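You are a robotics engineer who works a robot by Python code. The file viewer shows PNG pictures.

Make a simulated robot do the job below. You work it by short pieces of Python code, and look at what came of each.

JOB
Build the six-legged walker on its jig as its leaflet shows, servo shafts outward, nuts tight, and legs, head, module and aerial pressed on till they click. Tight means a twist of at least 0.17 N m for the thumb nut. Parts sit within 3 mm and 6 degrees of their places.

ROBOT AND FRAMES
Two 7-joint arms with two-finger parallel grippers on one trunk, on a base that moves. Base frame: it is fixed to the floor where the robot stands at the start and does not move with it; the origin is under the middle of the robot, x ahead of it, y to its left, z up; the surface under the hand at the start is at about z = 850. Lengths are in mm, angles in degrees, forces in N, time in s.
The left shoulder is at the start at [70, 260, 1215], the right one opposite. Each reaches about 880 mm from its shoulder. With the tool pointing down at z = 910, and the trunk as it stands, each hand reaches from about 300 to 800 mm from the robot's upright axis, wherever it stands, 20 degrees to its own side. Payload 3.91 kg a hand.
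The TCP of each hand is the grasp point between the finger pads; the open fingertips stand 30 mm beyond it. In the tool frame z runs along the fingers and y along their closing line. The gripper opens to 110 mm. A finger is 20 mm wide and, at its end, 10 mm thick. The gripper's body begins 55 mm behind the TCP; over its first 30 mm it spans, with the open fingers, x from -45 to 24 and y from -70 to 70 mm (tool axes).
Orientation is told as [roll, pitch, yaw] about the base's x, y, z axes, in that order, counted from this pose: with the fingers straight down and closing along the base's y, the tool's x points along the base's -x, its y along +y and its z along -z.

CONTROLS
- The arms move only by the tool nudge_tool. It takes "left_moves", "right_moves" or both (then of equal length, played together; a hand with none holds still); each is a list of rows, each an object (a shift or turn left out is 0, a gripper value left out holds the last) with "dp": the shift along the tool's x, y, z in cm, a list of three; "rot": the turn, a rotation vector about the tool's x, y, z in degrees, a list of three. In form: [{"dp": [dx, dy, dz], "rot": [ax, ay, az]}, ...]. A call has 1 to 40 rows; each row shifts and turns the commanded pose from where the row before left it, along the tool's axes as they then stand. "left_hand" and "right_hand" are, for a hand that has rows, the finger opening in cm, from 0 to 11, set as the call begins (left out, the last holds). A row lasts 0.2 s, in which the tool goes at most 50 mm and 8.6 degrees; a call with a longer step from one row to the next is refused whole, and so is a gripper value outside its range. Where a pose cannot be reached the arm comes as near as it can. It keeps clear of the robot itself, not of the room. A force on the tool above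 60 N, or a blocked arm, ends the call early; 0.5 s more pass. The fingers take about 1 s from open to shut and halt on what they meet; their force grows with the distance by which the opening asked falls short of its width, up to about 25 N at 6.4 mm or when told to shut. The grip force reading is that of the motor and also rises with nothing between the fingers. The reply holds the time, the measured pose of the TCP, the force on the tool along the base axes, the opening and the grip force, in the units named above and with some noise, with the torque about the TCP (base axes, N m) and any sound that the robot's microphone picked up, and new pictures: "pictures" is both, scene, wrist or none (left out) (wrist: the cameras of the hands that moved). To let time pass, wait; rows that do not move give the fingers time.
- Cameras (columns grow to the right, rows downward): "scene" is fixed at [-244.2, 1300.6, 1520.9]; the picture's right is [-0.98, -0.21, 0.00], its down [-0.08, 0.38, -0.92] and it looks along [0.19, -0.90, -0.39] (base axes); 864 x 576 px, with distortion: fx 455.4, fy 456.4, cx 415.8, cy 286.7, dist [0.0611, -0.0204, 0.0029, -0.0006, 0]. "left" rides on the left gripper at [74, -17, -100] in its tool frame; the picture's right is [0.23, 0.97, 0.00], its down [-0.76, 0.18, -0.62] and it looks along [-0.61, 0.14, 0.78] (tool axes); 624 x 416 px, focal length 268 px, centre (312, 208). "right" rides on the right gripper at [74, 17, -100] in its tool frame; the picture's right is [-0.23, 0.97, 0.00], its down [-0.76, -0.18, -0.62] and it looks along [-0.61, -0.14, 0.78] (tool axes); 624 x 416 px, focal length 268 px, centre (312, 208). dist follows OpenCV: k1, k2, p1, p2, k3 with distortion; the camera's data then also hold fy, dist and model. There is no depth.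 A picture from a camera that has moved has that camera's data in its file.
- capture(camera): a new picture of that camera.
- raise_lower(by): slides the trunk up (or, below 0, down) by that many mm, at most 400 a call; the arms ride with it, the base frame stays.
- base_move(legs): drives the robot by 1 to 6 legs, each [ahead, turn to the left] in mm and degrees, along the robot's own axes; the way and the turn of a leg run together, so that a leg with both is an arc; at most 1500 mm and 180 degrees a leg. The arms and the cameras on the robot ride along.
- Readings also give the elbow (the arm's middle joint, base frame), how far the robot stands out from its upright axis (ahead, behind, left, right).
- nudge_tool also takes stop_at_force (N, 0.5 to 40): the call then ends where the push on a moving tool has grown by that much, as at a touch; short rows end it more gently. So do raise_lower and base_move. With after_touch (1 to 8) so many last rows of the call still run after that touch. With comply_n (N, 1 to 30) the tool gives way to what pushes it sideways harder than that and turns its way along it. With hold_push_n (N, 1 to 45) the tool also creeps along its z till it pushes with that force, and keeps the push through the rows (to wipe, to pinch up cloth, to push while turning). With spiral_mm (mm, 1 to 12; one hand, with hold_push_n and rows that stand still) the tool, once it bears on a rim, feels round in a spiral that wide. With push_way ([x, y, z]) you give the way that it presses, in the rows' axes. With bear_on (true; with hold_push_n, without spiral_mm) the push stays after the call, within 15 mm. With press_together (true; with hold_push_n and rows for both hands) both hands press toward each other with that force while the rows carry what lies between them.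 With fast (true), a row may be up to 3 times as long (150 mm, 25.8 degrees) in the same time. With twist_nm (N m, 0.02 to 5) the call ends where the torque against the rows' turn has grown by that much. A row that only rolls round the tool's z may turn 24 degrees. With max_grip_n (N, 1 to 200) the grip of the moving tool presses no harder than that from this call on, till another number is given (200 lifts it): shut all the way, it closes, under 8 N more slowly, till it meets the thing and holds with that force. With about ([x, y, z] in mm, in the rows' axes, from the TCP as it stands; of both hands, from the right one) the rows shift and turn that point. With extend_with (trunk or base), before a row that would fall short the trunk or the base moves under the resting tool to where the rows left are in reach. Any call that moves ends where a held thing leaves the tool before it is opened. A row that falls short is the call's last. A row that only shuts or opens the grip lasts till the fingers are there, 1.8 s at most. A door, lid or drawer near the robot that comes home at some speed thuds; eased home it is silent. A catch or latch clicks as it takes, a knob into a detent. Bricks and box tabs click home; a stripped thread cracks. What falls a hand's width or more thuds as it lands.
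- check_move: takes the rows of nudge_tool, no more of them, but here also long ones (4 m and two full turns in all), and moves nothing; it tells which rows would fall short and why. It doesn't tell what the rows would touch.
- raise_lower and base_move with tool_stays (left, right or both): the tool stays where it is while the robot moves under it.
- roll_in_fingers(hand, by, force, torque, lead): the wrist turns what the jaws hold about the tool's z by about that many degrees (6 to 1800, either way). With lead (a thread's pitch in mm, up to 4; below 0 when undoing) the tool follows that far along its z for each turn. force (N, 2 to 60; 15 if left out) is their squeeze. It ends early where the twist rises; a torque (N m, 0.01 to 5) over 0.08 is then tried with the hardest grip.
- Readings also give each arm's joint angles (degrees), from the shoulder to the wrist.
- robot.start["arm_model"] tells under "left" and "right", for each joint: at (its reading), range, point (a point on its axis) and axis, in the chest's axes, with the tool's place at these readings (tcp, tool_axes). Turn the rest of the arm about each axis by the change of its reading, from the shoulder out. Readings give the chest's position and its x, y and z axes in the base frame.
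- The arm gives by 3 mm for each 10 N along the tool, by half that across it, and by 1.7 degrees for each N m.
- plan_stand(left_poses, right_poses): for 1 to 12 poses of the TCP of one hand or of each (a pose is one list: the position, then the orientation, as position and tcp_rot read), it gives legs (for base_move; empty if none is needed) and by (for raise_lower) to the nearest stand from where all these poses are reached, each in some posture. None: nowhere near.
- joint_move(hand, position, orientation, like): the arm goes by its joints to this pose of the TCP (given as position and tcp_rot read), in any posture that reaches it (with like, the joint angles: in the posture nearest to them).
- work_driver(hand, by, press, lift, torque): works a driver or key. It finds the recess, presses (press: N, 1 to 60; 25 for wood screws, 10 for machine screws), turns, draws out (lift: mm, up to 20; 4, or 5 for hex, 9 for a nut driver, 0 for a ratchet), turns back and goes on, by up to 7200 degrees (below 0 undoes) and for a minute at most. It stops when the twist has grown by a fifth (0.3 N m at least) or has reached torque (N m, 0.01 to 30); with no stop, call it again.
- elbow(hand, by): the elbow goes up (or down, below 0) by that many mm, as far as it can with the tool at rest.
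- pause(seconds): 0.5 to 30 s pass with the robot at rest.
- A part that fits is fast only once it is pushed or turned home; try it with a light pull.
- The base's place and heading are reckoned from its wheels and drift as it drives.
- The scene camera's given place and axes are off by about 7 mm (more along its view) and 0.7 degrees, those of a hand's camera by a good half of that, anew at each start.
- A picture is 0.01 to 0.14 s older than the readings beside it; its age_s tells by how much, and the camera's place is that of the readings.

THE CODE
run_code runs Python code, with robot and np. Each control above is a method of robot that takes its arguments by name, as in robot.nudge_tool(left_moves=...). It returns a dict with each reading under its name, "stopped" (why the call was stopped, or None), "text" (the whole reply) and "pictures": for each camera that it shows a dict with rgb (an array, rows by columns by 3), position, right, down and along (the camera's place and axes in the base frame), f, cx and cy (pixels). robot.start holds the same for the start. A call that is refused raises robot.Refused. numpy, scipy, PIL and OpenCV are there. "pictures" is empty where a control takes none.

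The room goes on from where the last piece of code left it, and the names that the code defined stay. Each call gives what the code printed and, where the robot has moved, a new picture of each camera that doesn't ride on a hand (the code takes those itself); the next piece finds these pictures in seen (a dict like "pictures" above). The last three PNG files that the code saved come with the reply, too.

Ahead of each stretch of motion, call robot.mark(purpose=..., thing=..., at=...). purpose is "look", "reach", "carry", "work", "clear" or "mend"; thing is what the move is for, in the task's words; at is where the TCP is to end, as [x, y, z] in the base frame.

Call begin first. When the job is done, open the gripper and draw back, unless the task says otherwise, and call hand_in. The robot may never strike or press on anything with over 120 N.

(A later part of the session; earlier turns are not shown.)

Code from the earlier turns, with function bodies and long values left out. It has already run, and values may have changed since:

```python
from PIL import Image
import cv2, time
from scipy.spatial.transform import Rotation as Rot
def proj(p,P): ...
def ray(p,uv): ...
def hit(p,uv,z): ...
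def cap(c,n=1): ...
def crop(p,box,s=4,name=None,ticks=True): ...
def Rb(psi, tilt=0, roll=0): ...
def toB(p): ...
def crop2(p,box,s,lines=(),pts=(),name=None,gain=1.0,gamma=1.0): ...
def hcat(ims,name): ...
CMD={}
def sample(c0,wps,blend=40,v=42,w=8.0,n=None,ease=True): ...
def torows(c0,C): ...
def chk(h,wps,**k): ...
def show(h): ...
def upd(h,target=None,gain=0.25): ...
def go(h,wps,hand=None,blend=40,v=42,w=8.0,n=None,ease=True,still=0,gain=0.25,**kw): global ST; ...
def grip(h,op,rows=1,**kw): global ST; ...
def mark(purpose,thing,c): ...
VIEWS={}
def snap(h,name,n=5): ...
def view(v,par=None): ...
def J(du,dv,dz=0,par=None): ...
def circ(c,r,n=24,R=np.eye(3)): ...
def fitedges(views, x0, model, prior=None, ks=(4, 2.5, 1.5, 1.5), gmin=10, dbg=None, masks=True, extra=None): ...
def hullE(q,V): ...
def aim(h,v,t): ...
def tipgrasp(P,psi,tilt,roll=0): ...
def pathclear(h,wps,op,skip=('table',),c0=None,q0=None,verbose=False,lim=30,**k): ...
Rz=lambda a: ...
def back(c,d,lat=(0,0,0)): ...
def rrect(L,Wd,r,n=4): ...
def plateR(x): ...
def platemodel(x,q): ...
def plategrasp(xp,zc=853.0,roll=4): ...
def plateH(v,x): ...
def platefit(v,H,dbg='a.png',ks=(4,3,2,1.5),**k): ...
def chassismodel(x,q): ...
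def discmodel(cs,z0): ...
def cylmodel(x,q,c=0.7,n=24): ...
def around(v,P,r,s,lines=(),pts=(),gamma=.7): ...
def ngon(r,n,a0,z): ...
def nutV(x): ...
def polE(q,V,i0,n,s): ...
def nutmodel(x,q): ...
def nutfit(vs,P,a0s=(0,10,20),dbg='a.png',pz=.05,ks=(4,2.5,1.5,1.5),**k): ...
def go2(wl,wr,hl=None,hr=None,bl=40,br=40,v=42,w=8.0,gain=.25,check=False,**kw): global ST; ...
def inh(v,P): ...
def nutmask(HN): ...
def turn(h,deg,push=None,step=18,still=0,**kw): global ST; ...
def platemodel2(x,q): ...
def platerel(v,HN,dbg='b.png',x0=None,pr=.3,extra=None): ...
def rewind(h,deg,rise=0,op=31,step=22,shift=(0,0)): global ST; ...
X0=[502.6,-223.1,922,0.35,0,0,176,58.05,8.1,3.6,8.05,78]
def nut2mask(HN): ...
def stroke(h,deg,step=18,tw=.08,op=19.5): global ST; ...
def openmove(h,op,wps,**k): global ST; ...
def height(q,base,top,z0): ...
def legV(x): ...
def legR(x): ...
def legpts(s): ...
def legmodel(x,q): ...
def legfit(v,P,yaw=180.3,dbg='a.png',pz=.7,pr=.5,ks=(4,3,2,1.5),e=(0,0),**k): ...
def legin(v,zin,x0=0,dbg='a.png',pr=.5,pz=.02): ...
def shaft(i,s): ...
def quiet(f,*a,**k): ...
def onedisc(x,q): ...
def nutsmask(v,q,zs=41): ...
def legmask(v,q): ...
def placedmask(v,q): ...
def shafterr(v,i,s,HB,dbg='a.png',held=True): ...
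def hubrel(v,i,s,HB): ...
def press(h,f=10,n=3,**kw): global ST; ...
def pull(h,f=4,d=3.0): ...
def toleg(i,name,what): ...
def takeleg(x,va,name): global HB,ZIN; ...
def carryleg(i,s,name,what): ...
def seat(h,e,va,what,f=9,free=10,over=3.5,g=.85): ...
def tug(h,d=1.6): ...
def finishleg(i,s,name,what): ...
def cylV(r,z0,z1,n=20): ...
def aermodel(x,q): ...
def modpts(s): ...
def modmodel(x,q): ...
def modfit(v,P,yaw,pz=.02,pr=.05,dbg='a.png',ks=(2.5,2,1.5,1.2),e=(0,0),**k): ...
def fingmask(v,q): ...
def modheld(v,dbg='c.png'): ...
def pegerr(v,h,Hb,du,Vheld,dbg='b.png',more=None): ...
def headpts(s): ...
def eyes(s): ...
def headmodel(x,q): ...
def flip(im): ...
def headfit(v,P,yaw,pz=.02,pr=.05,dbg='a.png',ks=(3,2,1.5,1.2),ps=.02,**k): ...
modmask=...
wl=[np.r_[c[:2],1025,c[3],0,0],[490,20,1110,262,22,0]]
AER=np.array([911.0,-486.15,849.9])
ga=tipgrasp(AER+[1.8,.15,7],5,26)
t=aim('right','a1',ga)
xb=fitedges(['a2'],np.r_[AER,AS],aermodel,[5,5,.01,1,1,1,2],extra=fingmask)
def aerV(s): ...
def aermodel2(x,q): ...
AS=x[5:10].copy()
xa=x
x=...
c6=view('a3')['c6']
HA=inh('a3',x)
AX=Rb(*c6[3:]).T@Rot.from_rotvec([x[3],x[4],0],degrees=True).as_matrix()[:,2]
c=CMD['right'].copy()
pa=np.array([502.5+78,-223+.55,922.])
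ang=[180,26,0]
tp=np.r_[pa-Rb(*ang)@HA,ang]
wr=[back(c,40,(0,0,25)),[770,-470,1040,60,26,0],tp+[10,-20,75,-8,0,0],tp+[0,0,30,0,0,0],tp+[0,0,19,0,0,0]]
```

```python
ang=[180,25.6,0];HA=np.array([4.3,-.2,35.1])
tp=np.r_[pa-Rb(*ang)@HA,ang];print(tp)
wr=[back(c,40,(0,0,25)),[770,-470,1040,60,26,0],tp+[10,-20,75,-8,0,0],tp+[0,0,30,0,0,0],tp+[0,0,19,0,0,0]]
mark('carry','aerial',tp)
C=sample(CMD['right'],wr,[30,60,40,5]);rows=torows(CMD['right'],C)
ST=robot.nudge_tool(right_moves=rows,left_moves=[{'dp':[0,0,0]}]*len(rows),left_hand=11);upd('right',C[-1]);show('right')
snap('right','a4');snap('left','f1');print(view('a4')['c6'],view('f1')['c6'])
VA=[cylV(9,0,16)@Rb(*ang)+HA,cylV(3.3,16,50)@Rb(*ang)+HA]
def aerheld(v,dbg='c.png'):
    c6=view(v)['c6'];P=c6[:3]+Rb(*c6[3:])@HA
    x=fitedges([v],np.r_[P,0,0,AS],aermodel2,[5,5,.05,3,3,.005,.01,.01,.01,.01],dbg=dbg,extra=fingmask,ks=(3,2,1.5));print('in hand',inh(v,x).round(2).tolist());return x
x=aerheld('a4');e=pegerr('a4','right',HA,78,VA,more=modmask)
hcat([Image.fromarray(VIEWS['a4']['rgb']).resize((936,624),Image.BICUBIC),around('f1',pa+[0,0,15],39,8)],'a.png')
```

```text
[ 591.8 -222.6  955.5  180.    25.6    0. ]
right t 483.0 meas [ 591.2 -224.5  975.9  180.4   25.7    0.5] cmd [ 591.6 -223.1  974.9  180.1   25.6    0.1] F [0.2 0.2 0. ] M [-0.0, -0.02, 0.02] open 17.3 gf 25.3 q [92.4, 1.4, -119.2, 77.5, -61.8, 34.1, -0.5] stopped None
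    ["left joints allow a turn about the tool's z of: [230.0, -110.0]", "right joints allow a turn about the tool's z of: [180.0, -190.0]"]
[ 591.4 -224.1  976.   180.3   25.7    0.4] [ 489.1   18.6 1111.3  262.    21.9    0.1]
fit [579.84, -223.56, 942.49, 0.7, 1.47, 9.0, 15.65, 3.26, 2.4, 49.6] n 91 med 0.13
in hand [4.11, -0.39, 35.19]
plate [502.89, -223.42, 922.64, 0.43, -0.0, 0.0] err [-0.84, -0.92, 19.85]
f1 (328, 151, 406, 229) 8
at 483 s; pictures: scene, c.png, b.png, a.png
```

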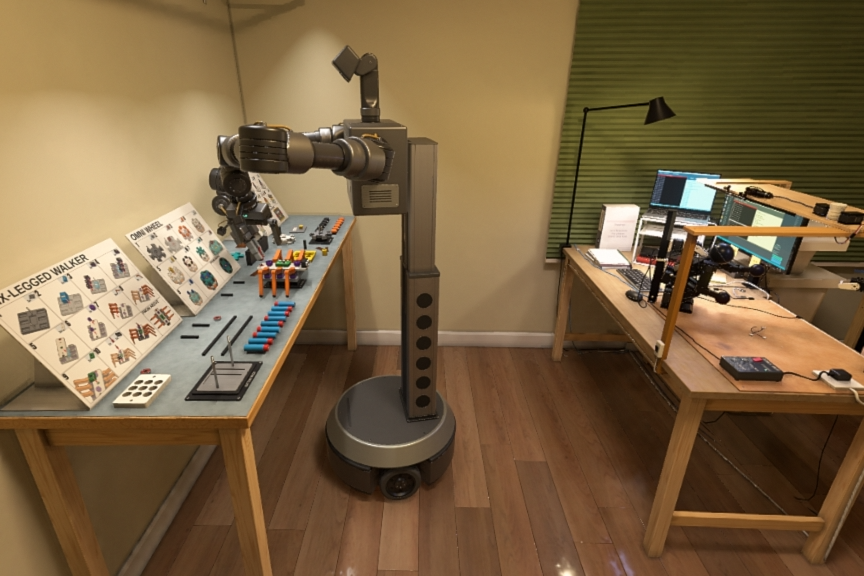

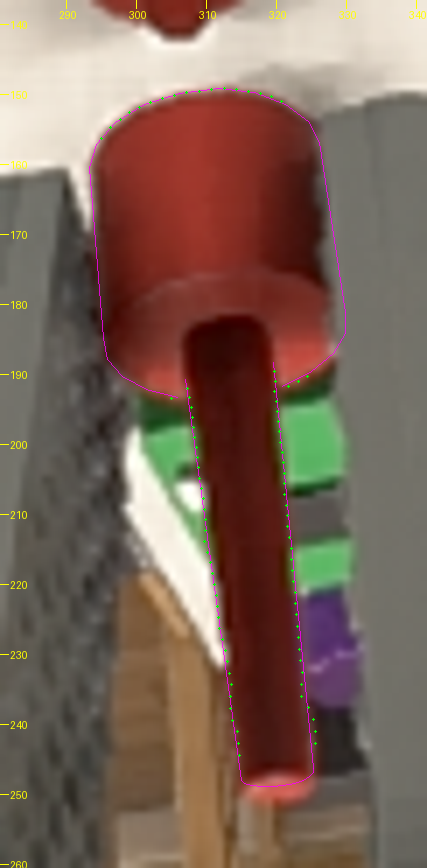

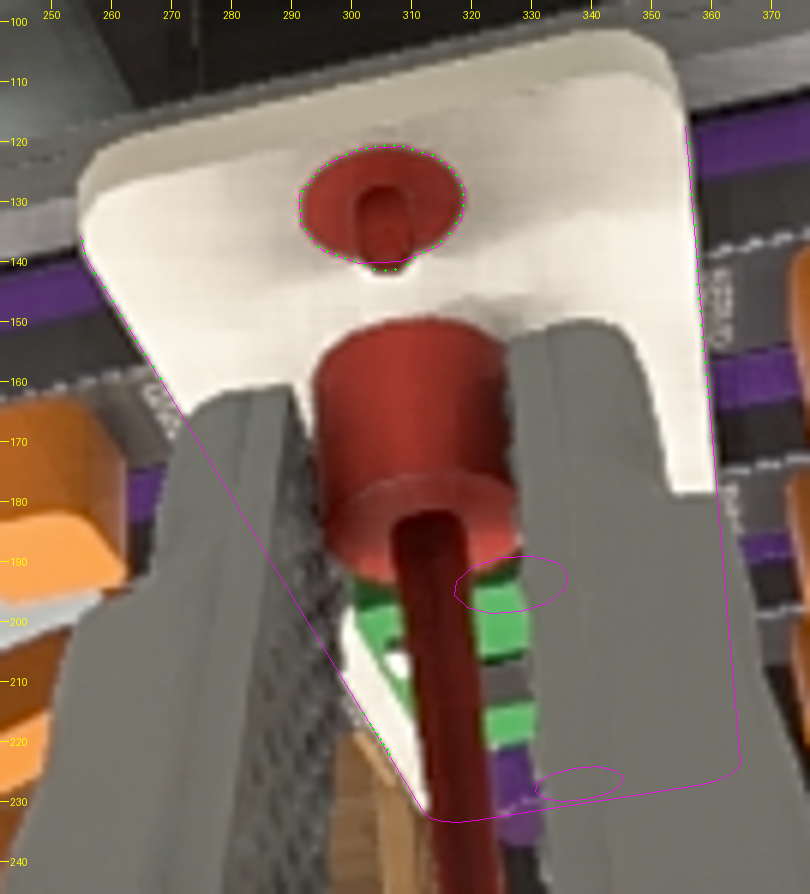

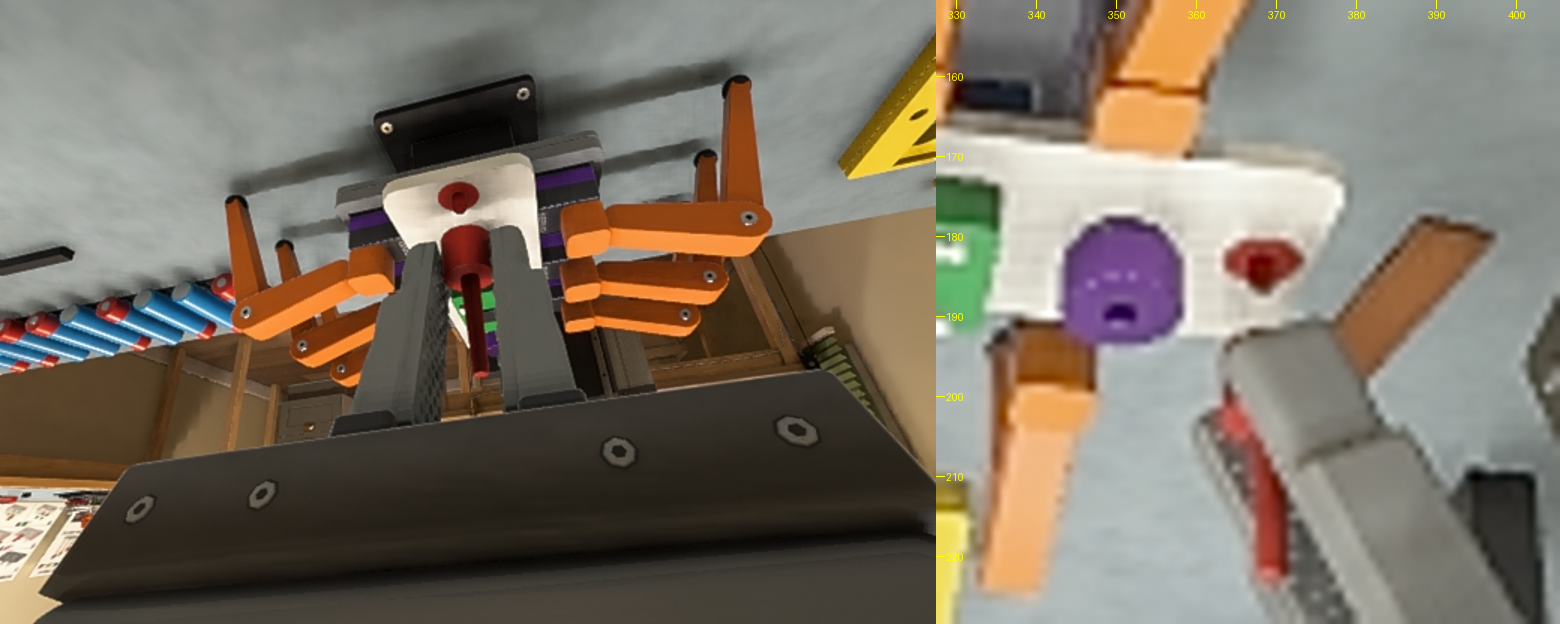

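```python
q=view('f1')
xd=fitedges(['f1'],np.r_[hit(q,(368.25,182.9),922),8.05],lambda x,q:(lambda V:(V,None if q is None else polE(q,V,0,20,1)))(np.array(circ(x[:3],x[3],20))[:-1]),[3,3,.01,.05],ks=(2,1.5,1.2),dbg='b.png')
def hitv(q,uv,v):
    d=ray(q,uv);return q['position']+d*(v-q['position'][1])/d[1]
img=q['rgb'].astype(float);red=img[...,0]-(img[...,1]+img[...,2])/2
for y in range(211,223,2):
    w=np.clip(red[y,362:377]-25,0,None);xc=362+(w*np.arange(15)).sum()/w.sum();print(y,xc.round(2),(hitv(q,(xc,y),xd[1]-.8)-xd[:3]).round(2))
around('f1',pa+[0,0,35],28,14).save('a.png')
```

```text
fit [581.65, -223.25, 922.0, 8.04] n 16 med 0.14
211 368.61 [-0.5 -0.8 50.9]
213 368.85 [-0.2 -0.8 54.3]
215 368.97 [-0.1 -0.8 57.7]
217 369.08 [ 0.  -0.8 61.1]
219 369.08 [-0.1 -0.8 64.5]
221 369.15 [-0.  -0.8 67.9]
f1 (340, 173, 396, 229) 14
at 483 s; pictures: b.png, a.png
```

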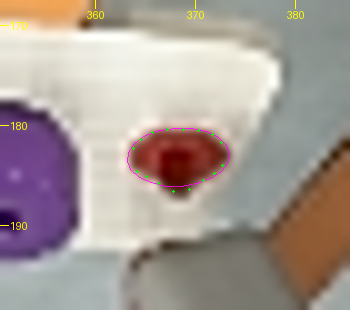

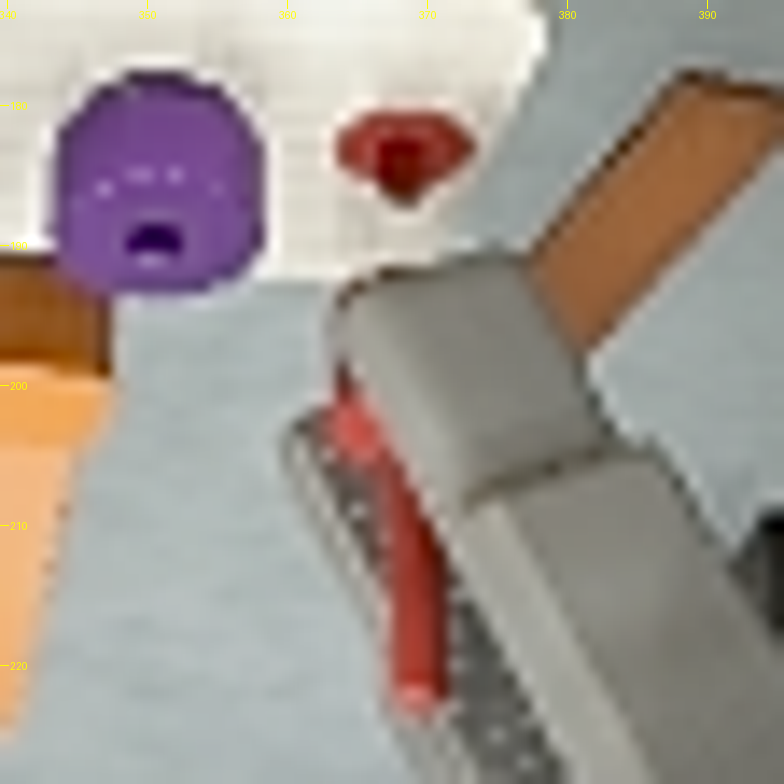

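```python
ok=seat('right',np.array([-.6,-.8,20.2]),'a4','aerial',f=13,free=8,over=5);print(ok)
snap('right','a5');print(view('a5')['c6']);x=aerheld('a5');e=pegerr('a5','right',HA,78,VA,more=modmask)
snap('left','f2');around('f2',pa+[0,0,25],28,14).save('a.png')
```

```text
shift [0.4 0.2]
right t 484.6 meas [ 591.2 -222.   955.2  180.2   26.     0.2] cmd [ 592.  -222.9  950.2  180.1   25.6    0.1] F [-0.9 -1.7 11. ] M [-0.07, 0.13, 0.02] open 17.3 gf 25.2 q [90.2, 0.2, -120.6, 74.6, -61.0, 33.8, -1.9] stopped None
    ["right joints allow a turn about the tool's z of: [180.0, -190.0]", 'heard: snap']
True
[ 591.3 -222.3  953.8  180.2   25.8    0.2]
fit [582.49, -222.7, 920.29, -0.5, -0.66, 9.0, 15.65, 3.26, 2.4, 49.6] n 90 med 0.26
in hand [6.63, 0.48, 33.97]
plate [503.62, -222.48, 920.98, 0.2, -0.0, -0.0] err [-1.71, 0.2, -0.69]
f2 (340, 168, 396, 224) 14
at 485 s; pictures: scene, c.png, b.png, a.png
```

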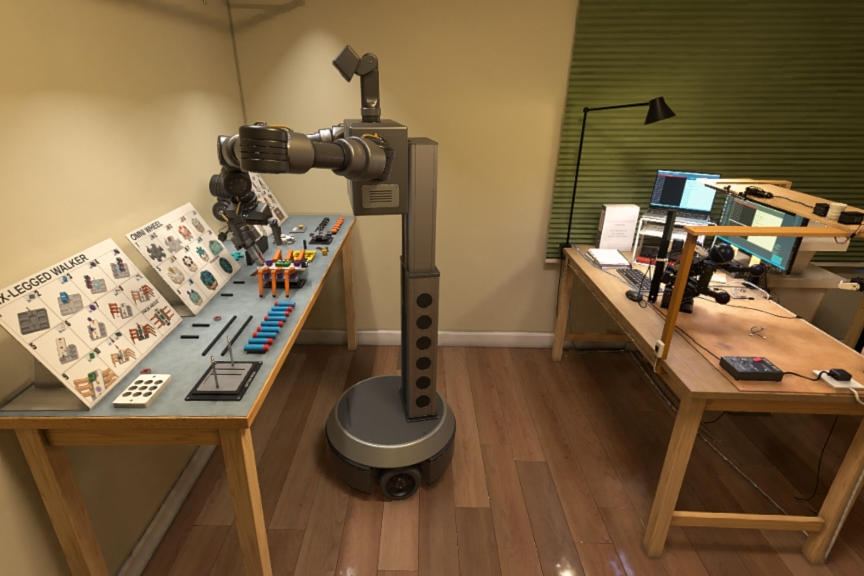

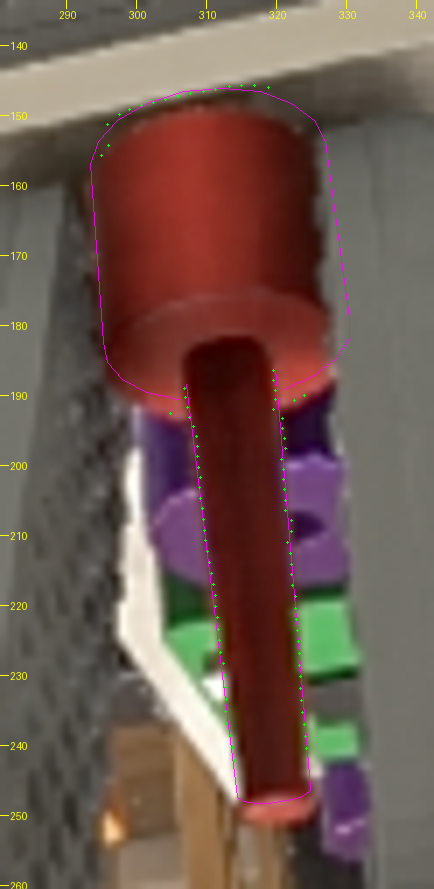

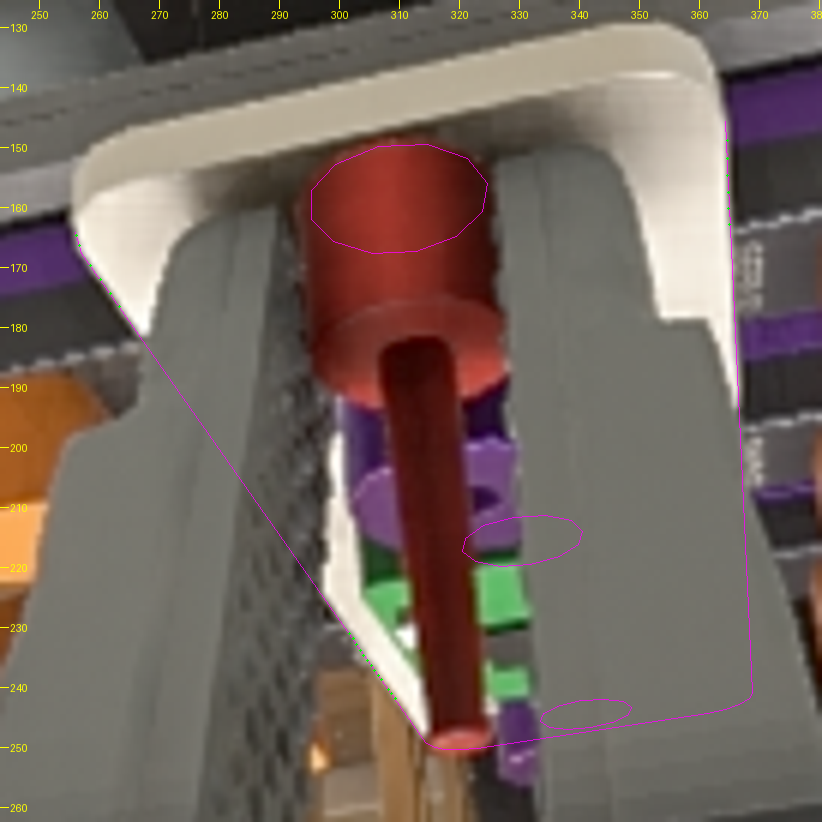

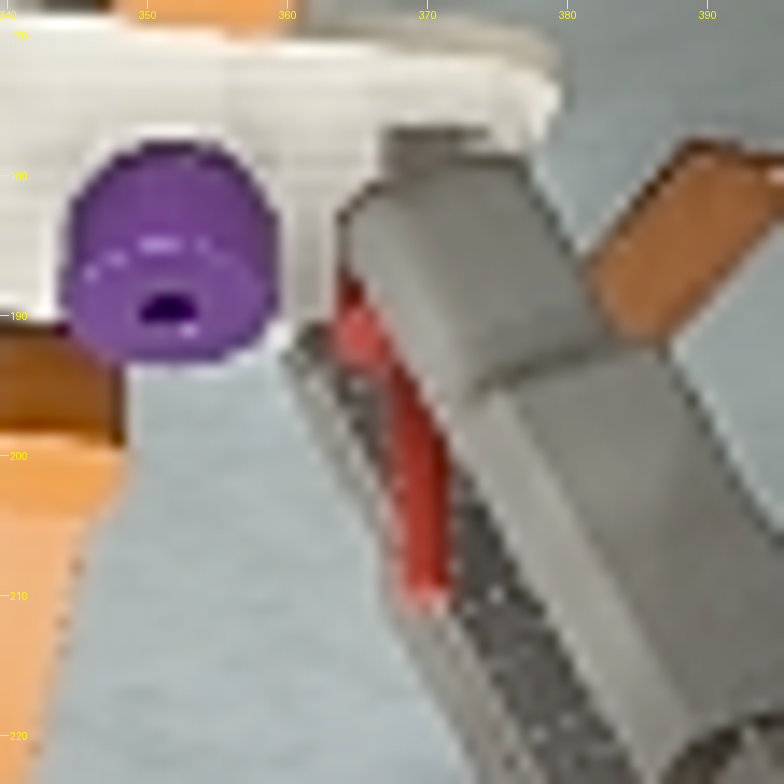

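```python
c=CMD['right'].copy()
ST=robot.nudge_tool(right_moves=torows(c,sample(c,[c+[0,0,6.0,0,0,0]],n=2,ease=False))+[{'dp':[0,0,0]}]*2);CMD['right']=c+[0,0,6.0,0,0,0];show('right');print(ST['right_mean force'])
snap('right','a6');snap('left','f3')
hcat([crop2(view(v),(270,120,360,260),5,gamma=.7) for v in('a5','a6')],'a.png')
c=CMD['right'].copy()
wr=[back(c,35,(0,0,35)),[650,-330,1110,165,25,0]]
chk('right',wr,blend=25);q=pathclear('right',wr,50,lim=70,blend=25)
```

```text
right t 485.5 meas [ 591.4 -223.3  956.8  180.2   25.7    0.2] cmd [ 592.  -222.9  956.2  180.1   25.6    0.1] F [-3.   1.  -5.6] M [-0.01, -0.02, -0.01] open 17.3 gf 24.8 q [90.3, 0.7, -120.2, 75.5, -61.0, 33.2, -1.4] stopped None
    ["right joints allow a turn about the tool's z of: [180.0, -190.0]"]
[-3.1, 0.89, -5.75]
8 every row is in reach
n 15 err 0.0 margin 18 qend [ 108.   20. -117.   89.  -66.   42.    6.] {}
at 486 s; pictures: scene, a.png
```

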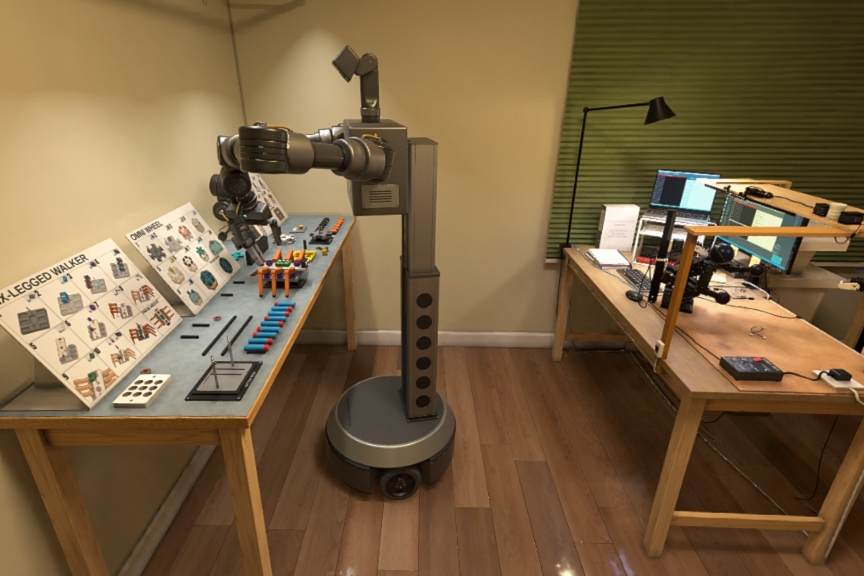

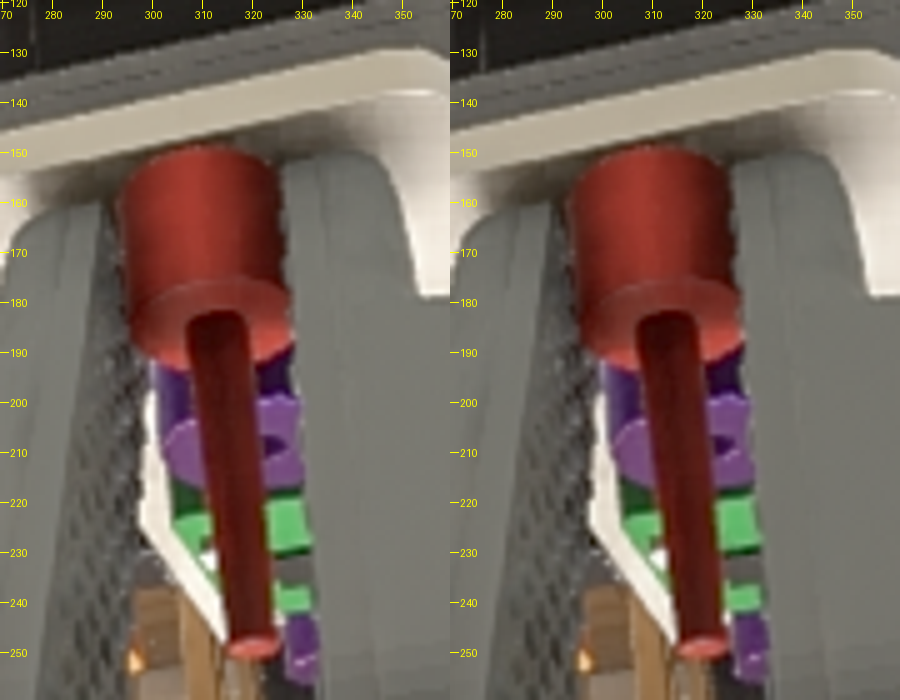

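```python
wr=[back(c,35,(0,0,40)),[650,-330,1100,155,22,0]]
mark('clear','aerial',wr[-1])
openmove('right',60,wr,blend=22)
snap('right','f4');snap('left','f5')
crop2(view('f4'),(180,60,460,280),4,name='a.png',gamma=.85)
crop2(view('f5'),(230,50,420,250),5,name='b.png',gamma=.85)
s=toB(cap('scene',5));uv=proj(s,J(0,0,20))
crop(s,(int(uv[0])-70,int(uv[1])-55,int(uv[0])+60,int(uv[1])+45),8,'c.png')
```

```text
right t 488.6 meas [ 649.6 -331.9 1101.3  155.2   22.2    0.3] cmd [ 649.9 -330.5 1100.3  155.1   22.     0.1] F [-0.  -0.2 -0.6] M [0.02, 0.02, 0.0] open 59.2 gf 0.1 q [104.9, 24.7, -110.7, 93.5, -67.9, 33.9, 17.6] stopped None
    ["right joints allow a turn about the tool's z of: [160.0, -200.0]"]
at 489 s; pictures: scene, a.png, b.png, c.png
```

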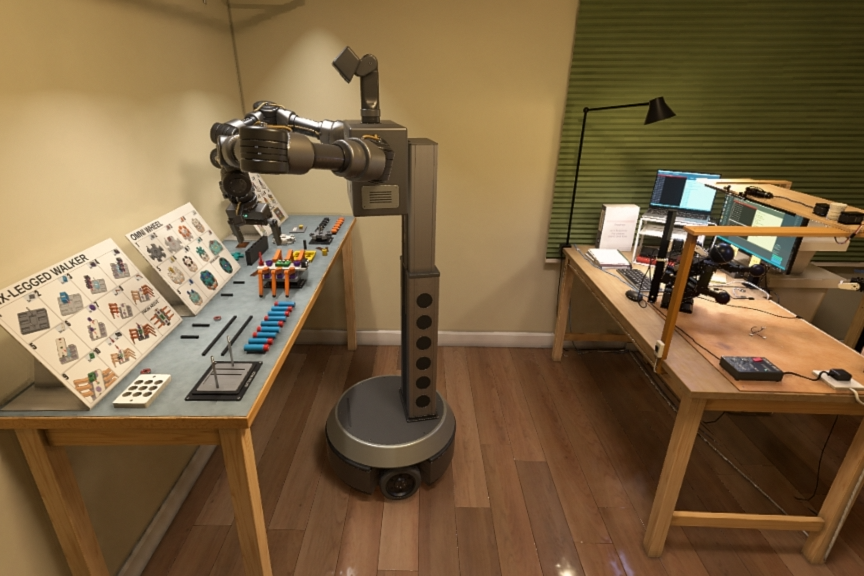

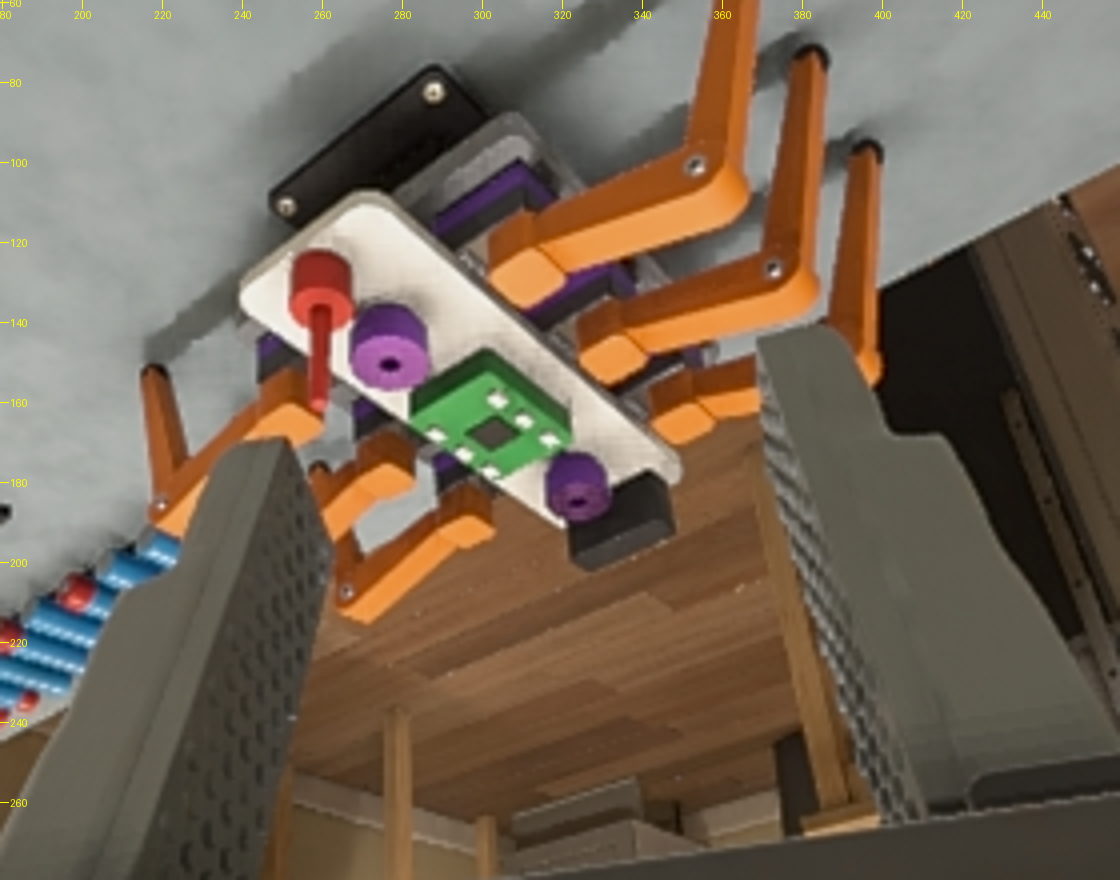

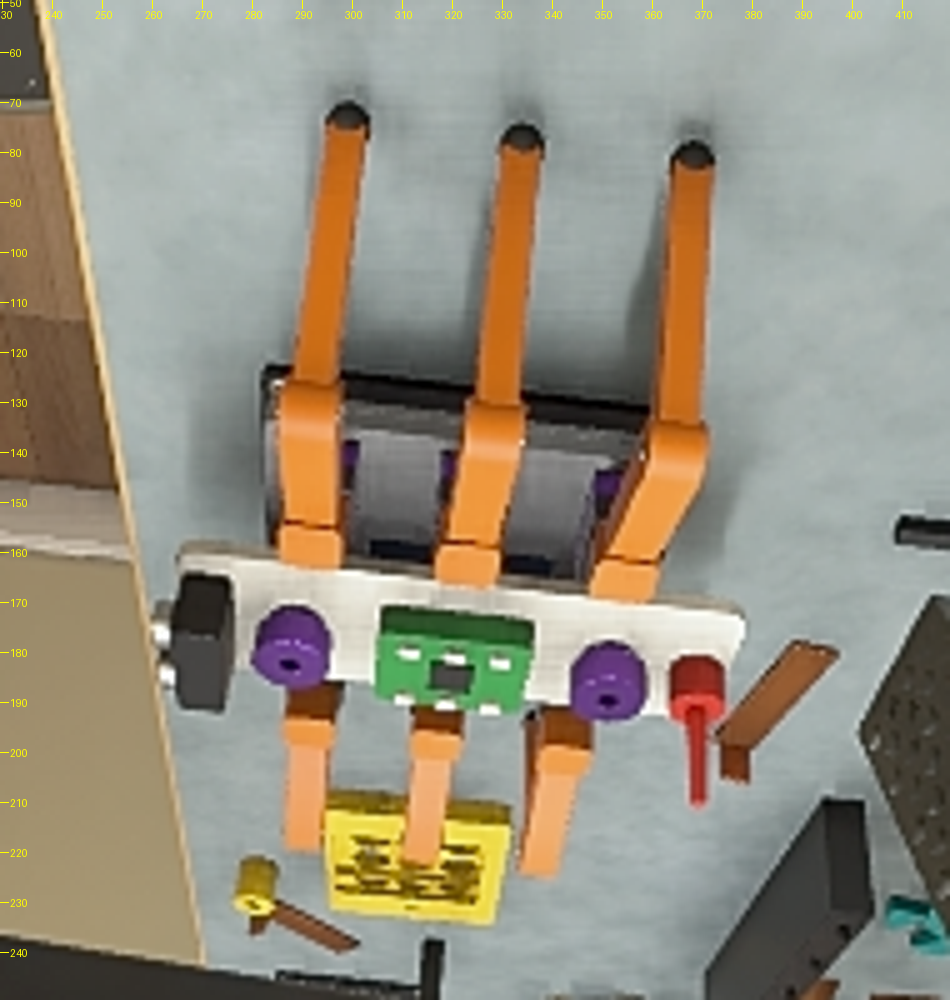

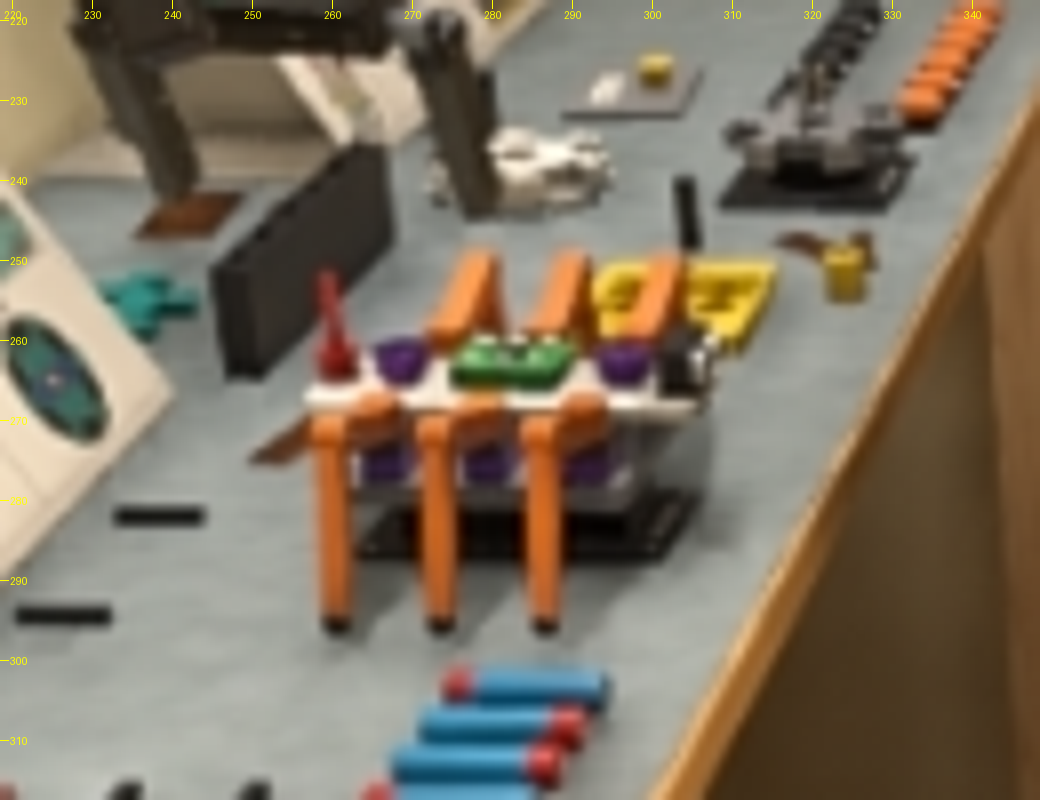

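```python
for v,s,a in [('nb12',-1,5),('l2e',-1,5),('l5e',-1,5),('h3',-1,5),('na12',1,12),('l3e',1,12),('l6e',1,12),('m4',1,12)]:
    ex=(lambda v,q:nutsmask(v,q)|legmask(v,q)|(modmask(v,q) if v[0] in 'mh' else False))
    xp=quiet(platerel,v,None,dbg=None,x0=X0,pr=.1,extra=ex)
    xn=quiet(nutfit,[v],xp[:3]+Rz(xp[3])@[50*s-.6,.5,16.4],a0s=(a,),pz=2,dbg=None,ks=(3,2,1.5,1.5))[0]
    print(v,s,'angle',round(xn[3]-xp[3],1),'top',(xn[:3]-xp[:3]).round(1))
def overlay(v,box,s,off):
    q=view(v);L=[];Rp=Rz(.45);O=np.array([502.5,-223.0,922.])+off
    T=lambda P:np.array(P)@Rp.T+O
    cl=lambda P:np.vstack([P,P[:1]])
    L.append(T(cl(rrect(176,58,8))))
    L.append(T(cl(rrect(48,36,3)+[0,0,12])));L.append(T(cl(rrect(16,42,3)+[-78,0,23.6])))
    L.append(T(circ((78,0,16),9)));L.append(T(circ((78,0,50),2.5)))
    for k in(-1,1):
        L.append(T(circ((50*k-.5,.4,16.2),12.2)))
        for i in(-1,0,1):
            h=np.array([45*i-.4,49*k+.4,10.5]);L.append(T(cl(rrect(18,18,3.7)+h)))
            for y in(-6.9,6.9):L.append(T([h+[y,14*k,.6],h+[y,48*k,12.2]]))
    return crop2(q,box,s,L,gamma=.85)
for v,n,box,s in[('f4','a.png',(205,85,405,225),6),('f5','b.png',(250,115,390,230),8)]:
    xn=quiet(nutfit,[v],[552,-222.2,938.2],a0s=(12,),pz=.02,dbg=None,ks=(3,2,1.5))[0];off=np.r_[xn[0]-552,xn[1]+222.2,0];print(v,off)
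    overlay(v,box,s,off).save(n)
p0=robot.start['pictures']['scene']['rgb'];p1=cap('scene',3)['rgb']
im=Image.new('RGB',(1520,1040))
im.paste(Image.fromarray(p0).crop((0,170,380,430)).resize((760,520),Image.BICUBIC),(0,0));im.paste(Image.fromarray(p1).crop((0,170,380,430)).resize((760,520),Image.BICUBIC),(760,0))
im.paste(Image.fromarray(p0).crop((200,195,360,305)).resize((760,520),Image.BICUBIC),(0,520));im.paste(Image.fromarray(p1).crop((200,195,360,305)).resize((760,520),Image.BICUBIC),(760,520));im.save('c.png')
```

```text
nb12 -1 angle 3.9 top [-50.7   0.1  16.2]
l2e -1 angle 3.6 top [-50.4   0.1  16.3]
l5e -1 angle 3.9 top [-50.7   0.   16.1]
h3 -1 angle 6.5 top [-48.2  -1.1  15.1]
na12 1 angle 11.6 top [49.3  1.  16.5]
l3e 1 angle 10.1 top [49.7  0.8 17.1]
l6e 1 angle 11.1 top [49.7  0.6 17.7]
m4 1 angle 11.0 top [49.   0.  13.5]
f4 [0.9 0.1 0. ]
f5 [ 1.6 -0.1  0. ]
at 489 s; pictures: a.png, b.png, c.png
```

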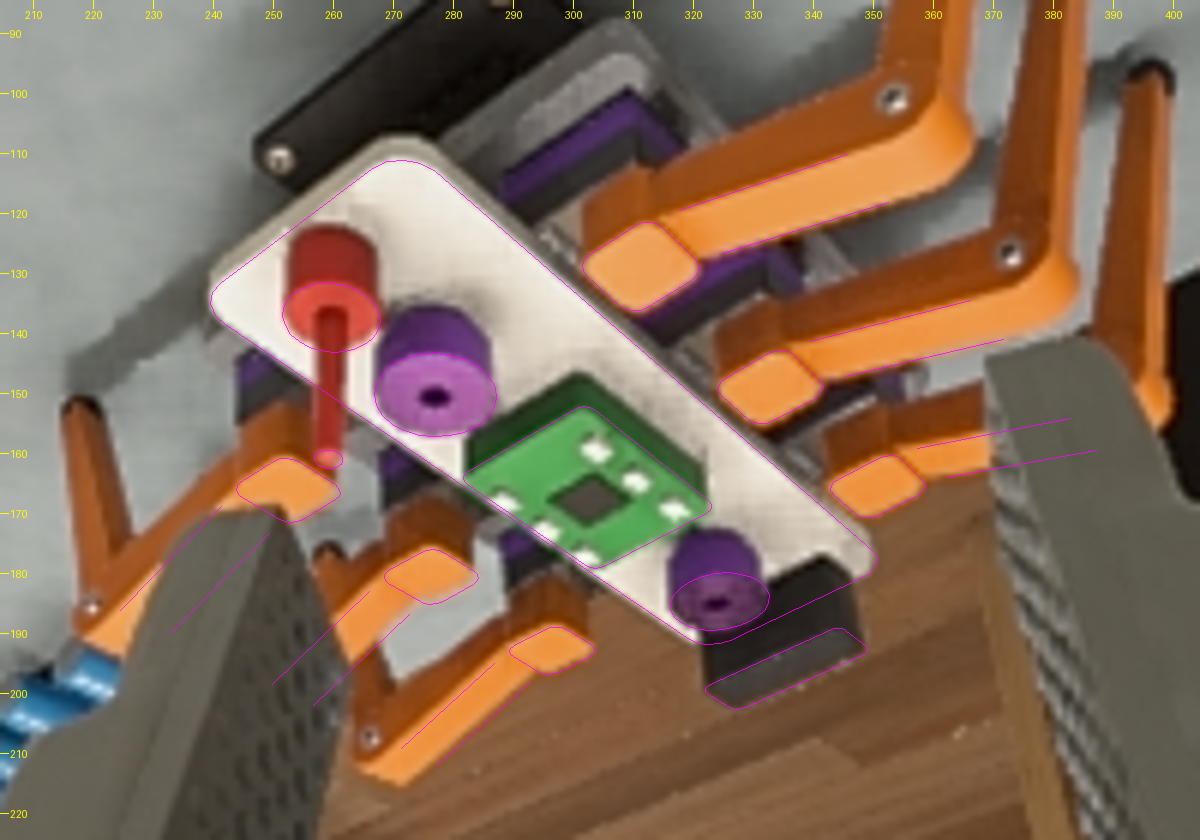

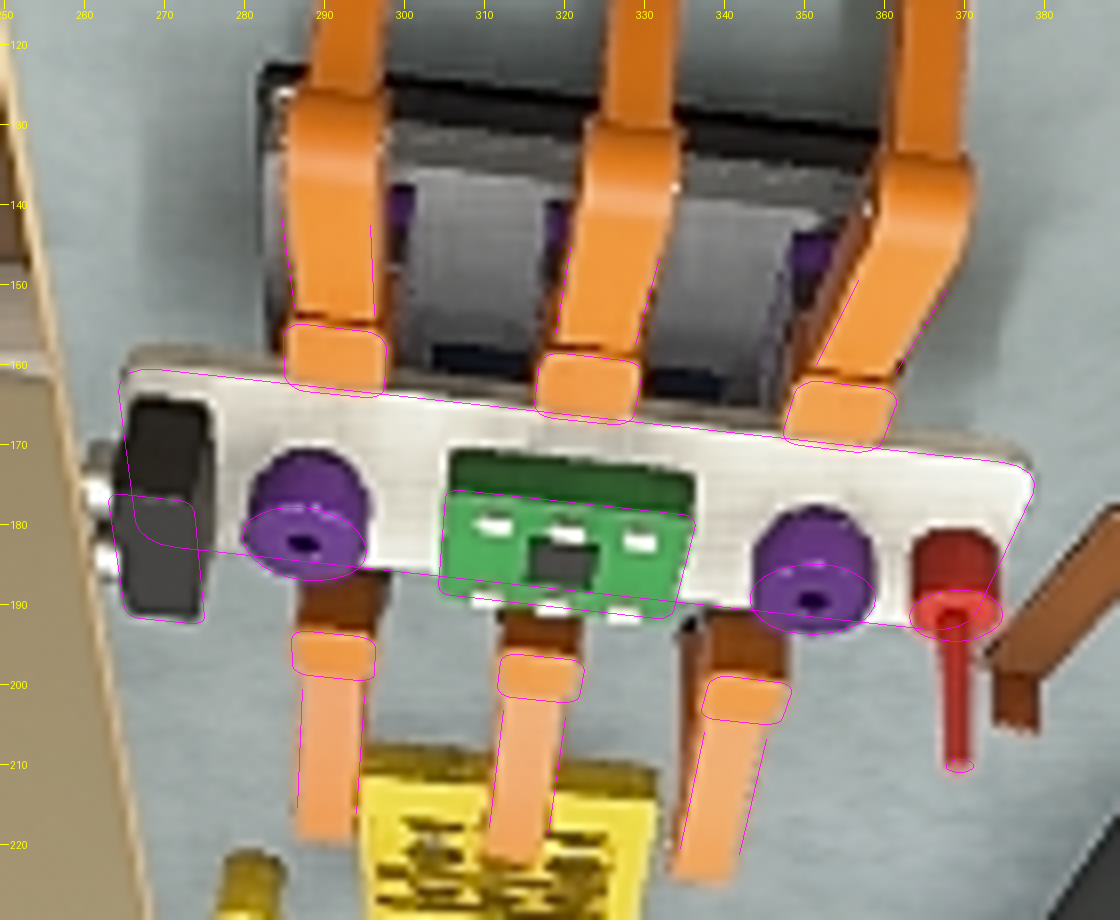

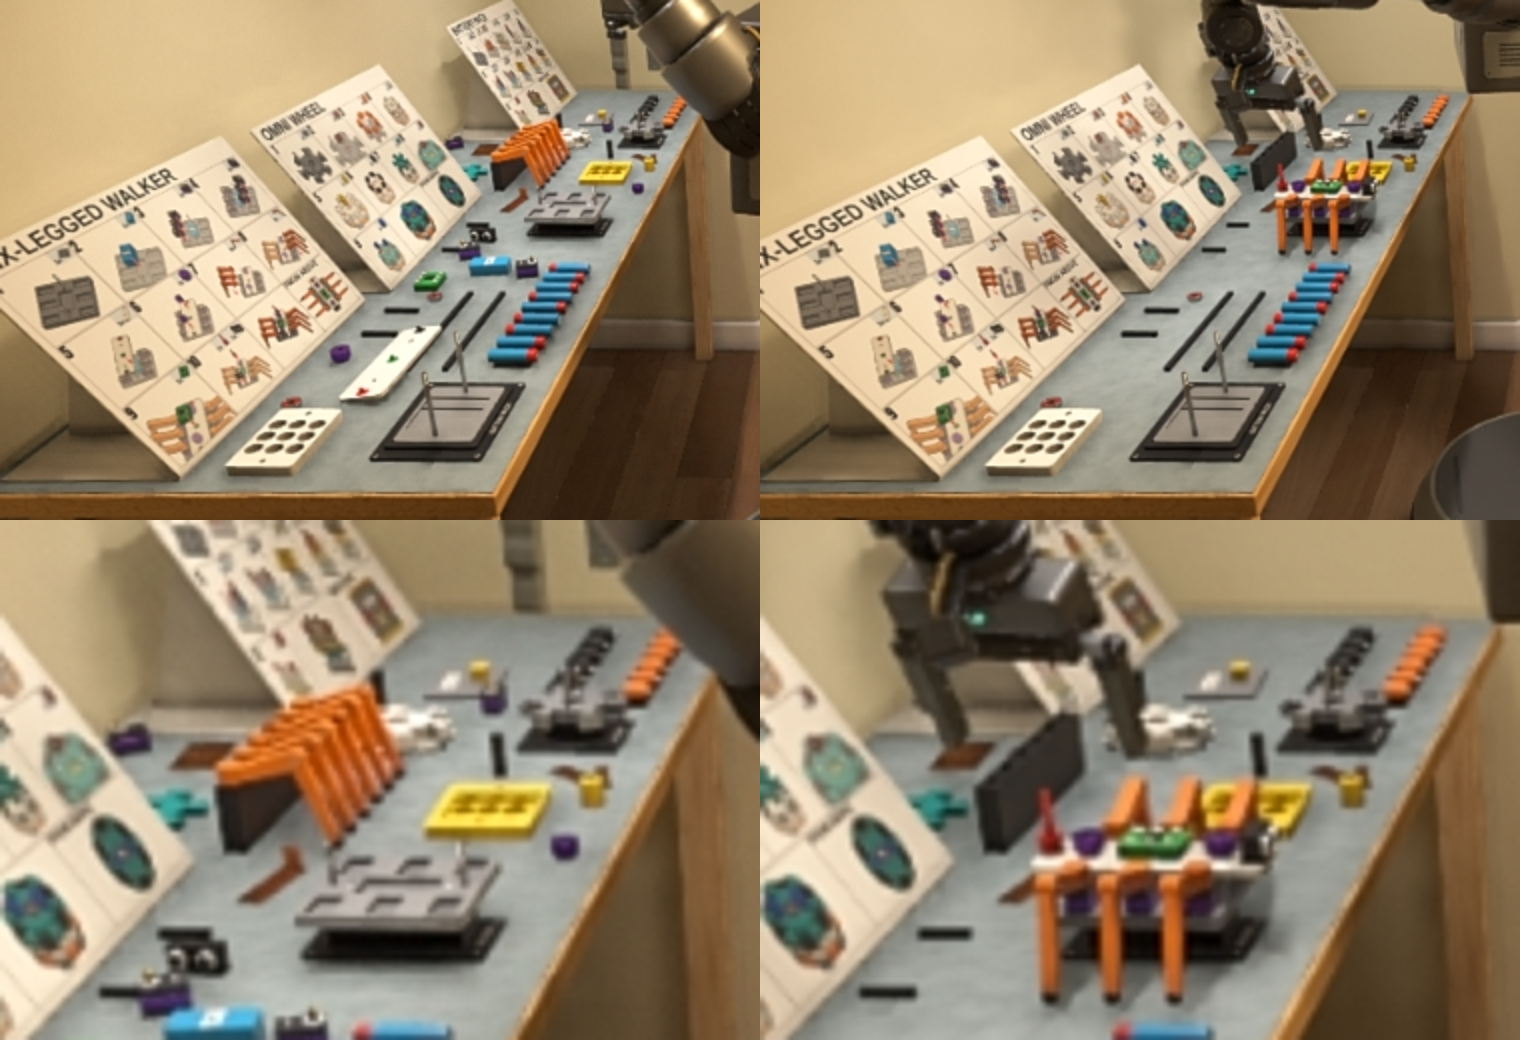

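```python
a=crop({'rgb':p0},(130,315,250,395),7);b=crop({'rgb':p1},(130,315,250,395),7);hcat([a,b],'a.png')
from scipy.ndimage import gaussian_filter
d=np.abs(gaussian_filter(p0.astype(float)/p0[250:420,0:250].mean()-p1/p1[250:420,0:250].mean(),(.7,.7,0))).max(2)
Image.fromarray(np.clip(d*400,0,255).astype(np.uint8)).crop((0,170,380,430)).resize((1330,910),Image.BICUBIC).save('b.png')
hcat([crop2(view('leaf'),(360,0,600,70),4),crop2(view('p0'),(250,0,400,215),3)],'c.png')
```

```text
at 489 s; pictures: a.png, b.png, c.png
```

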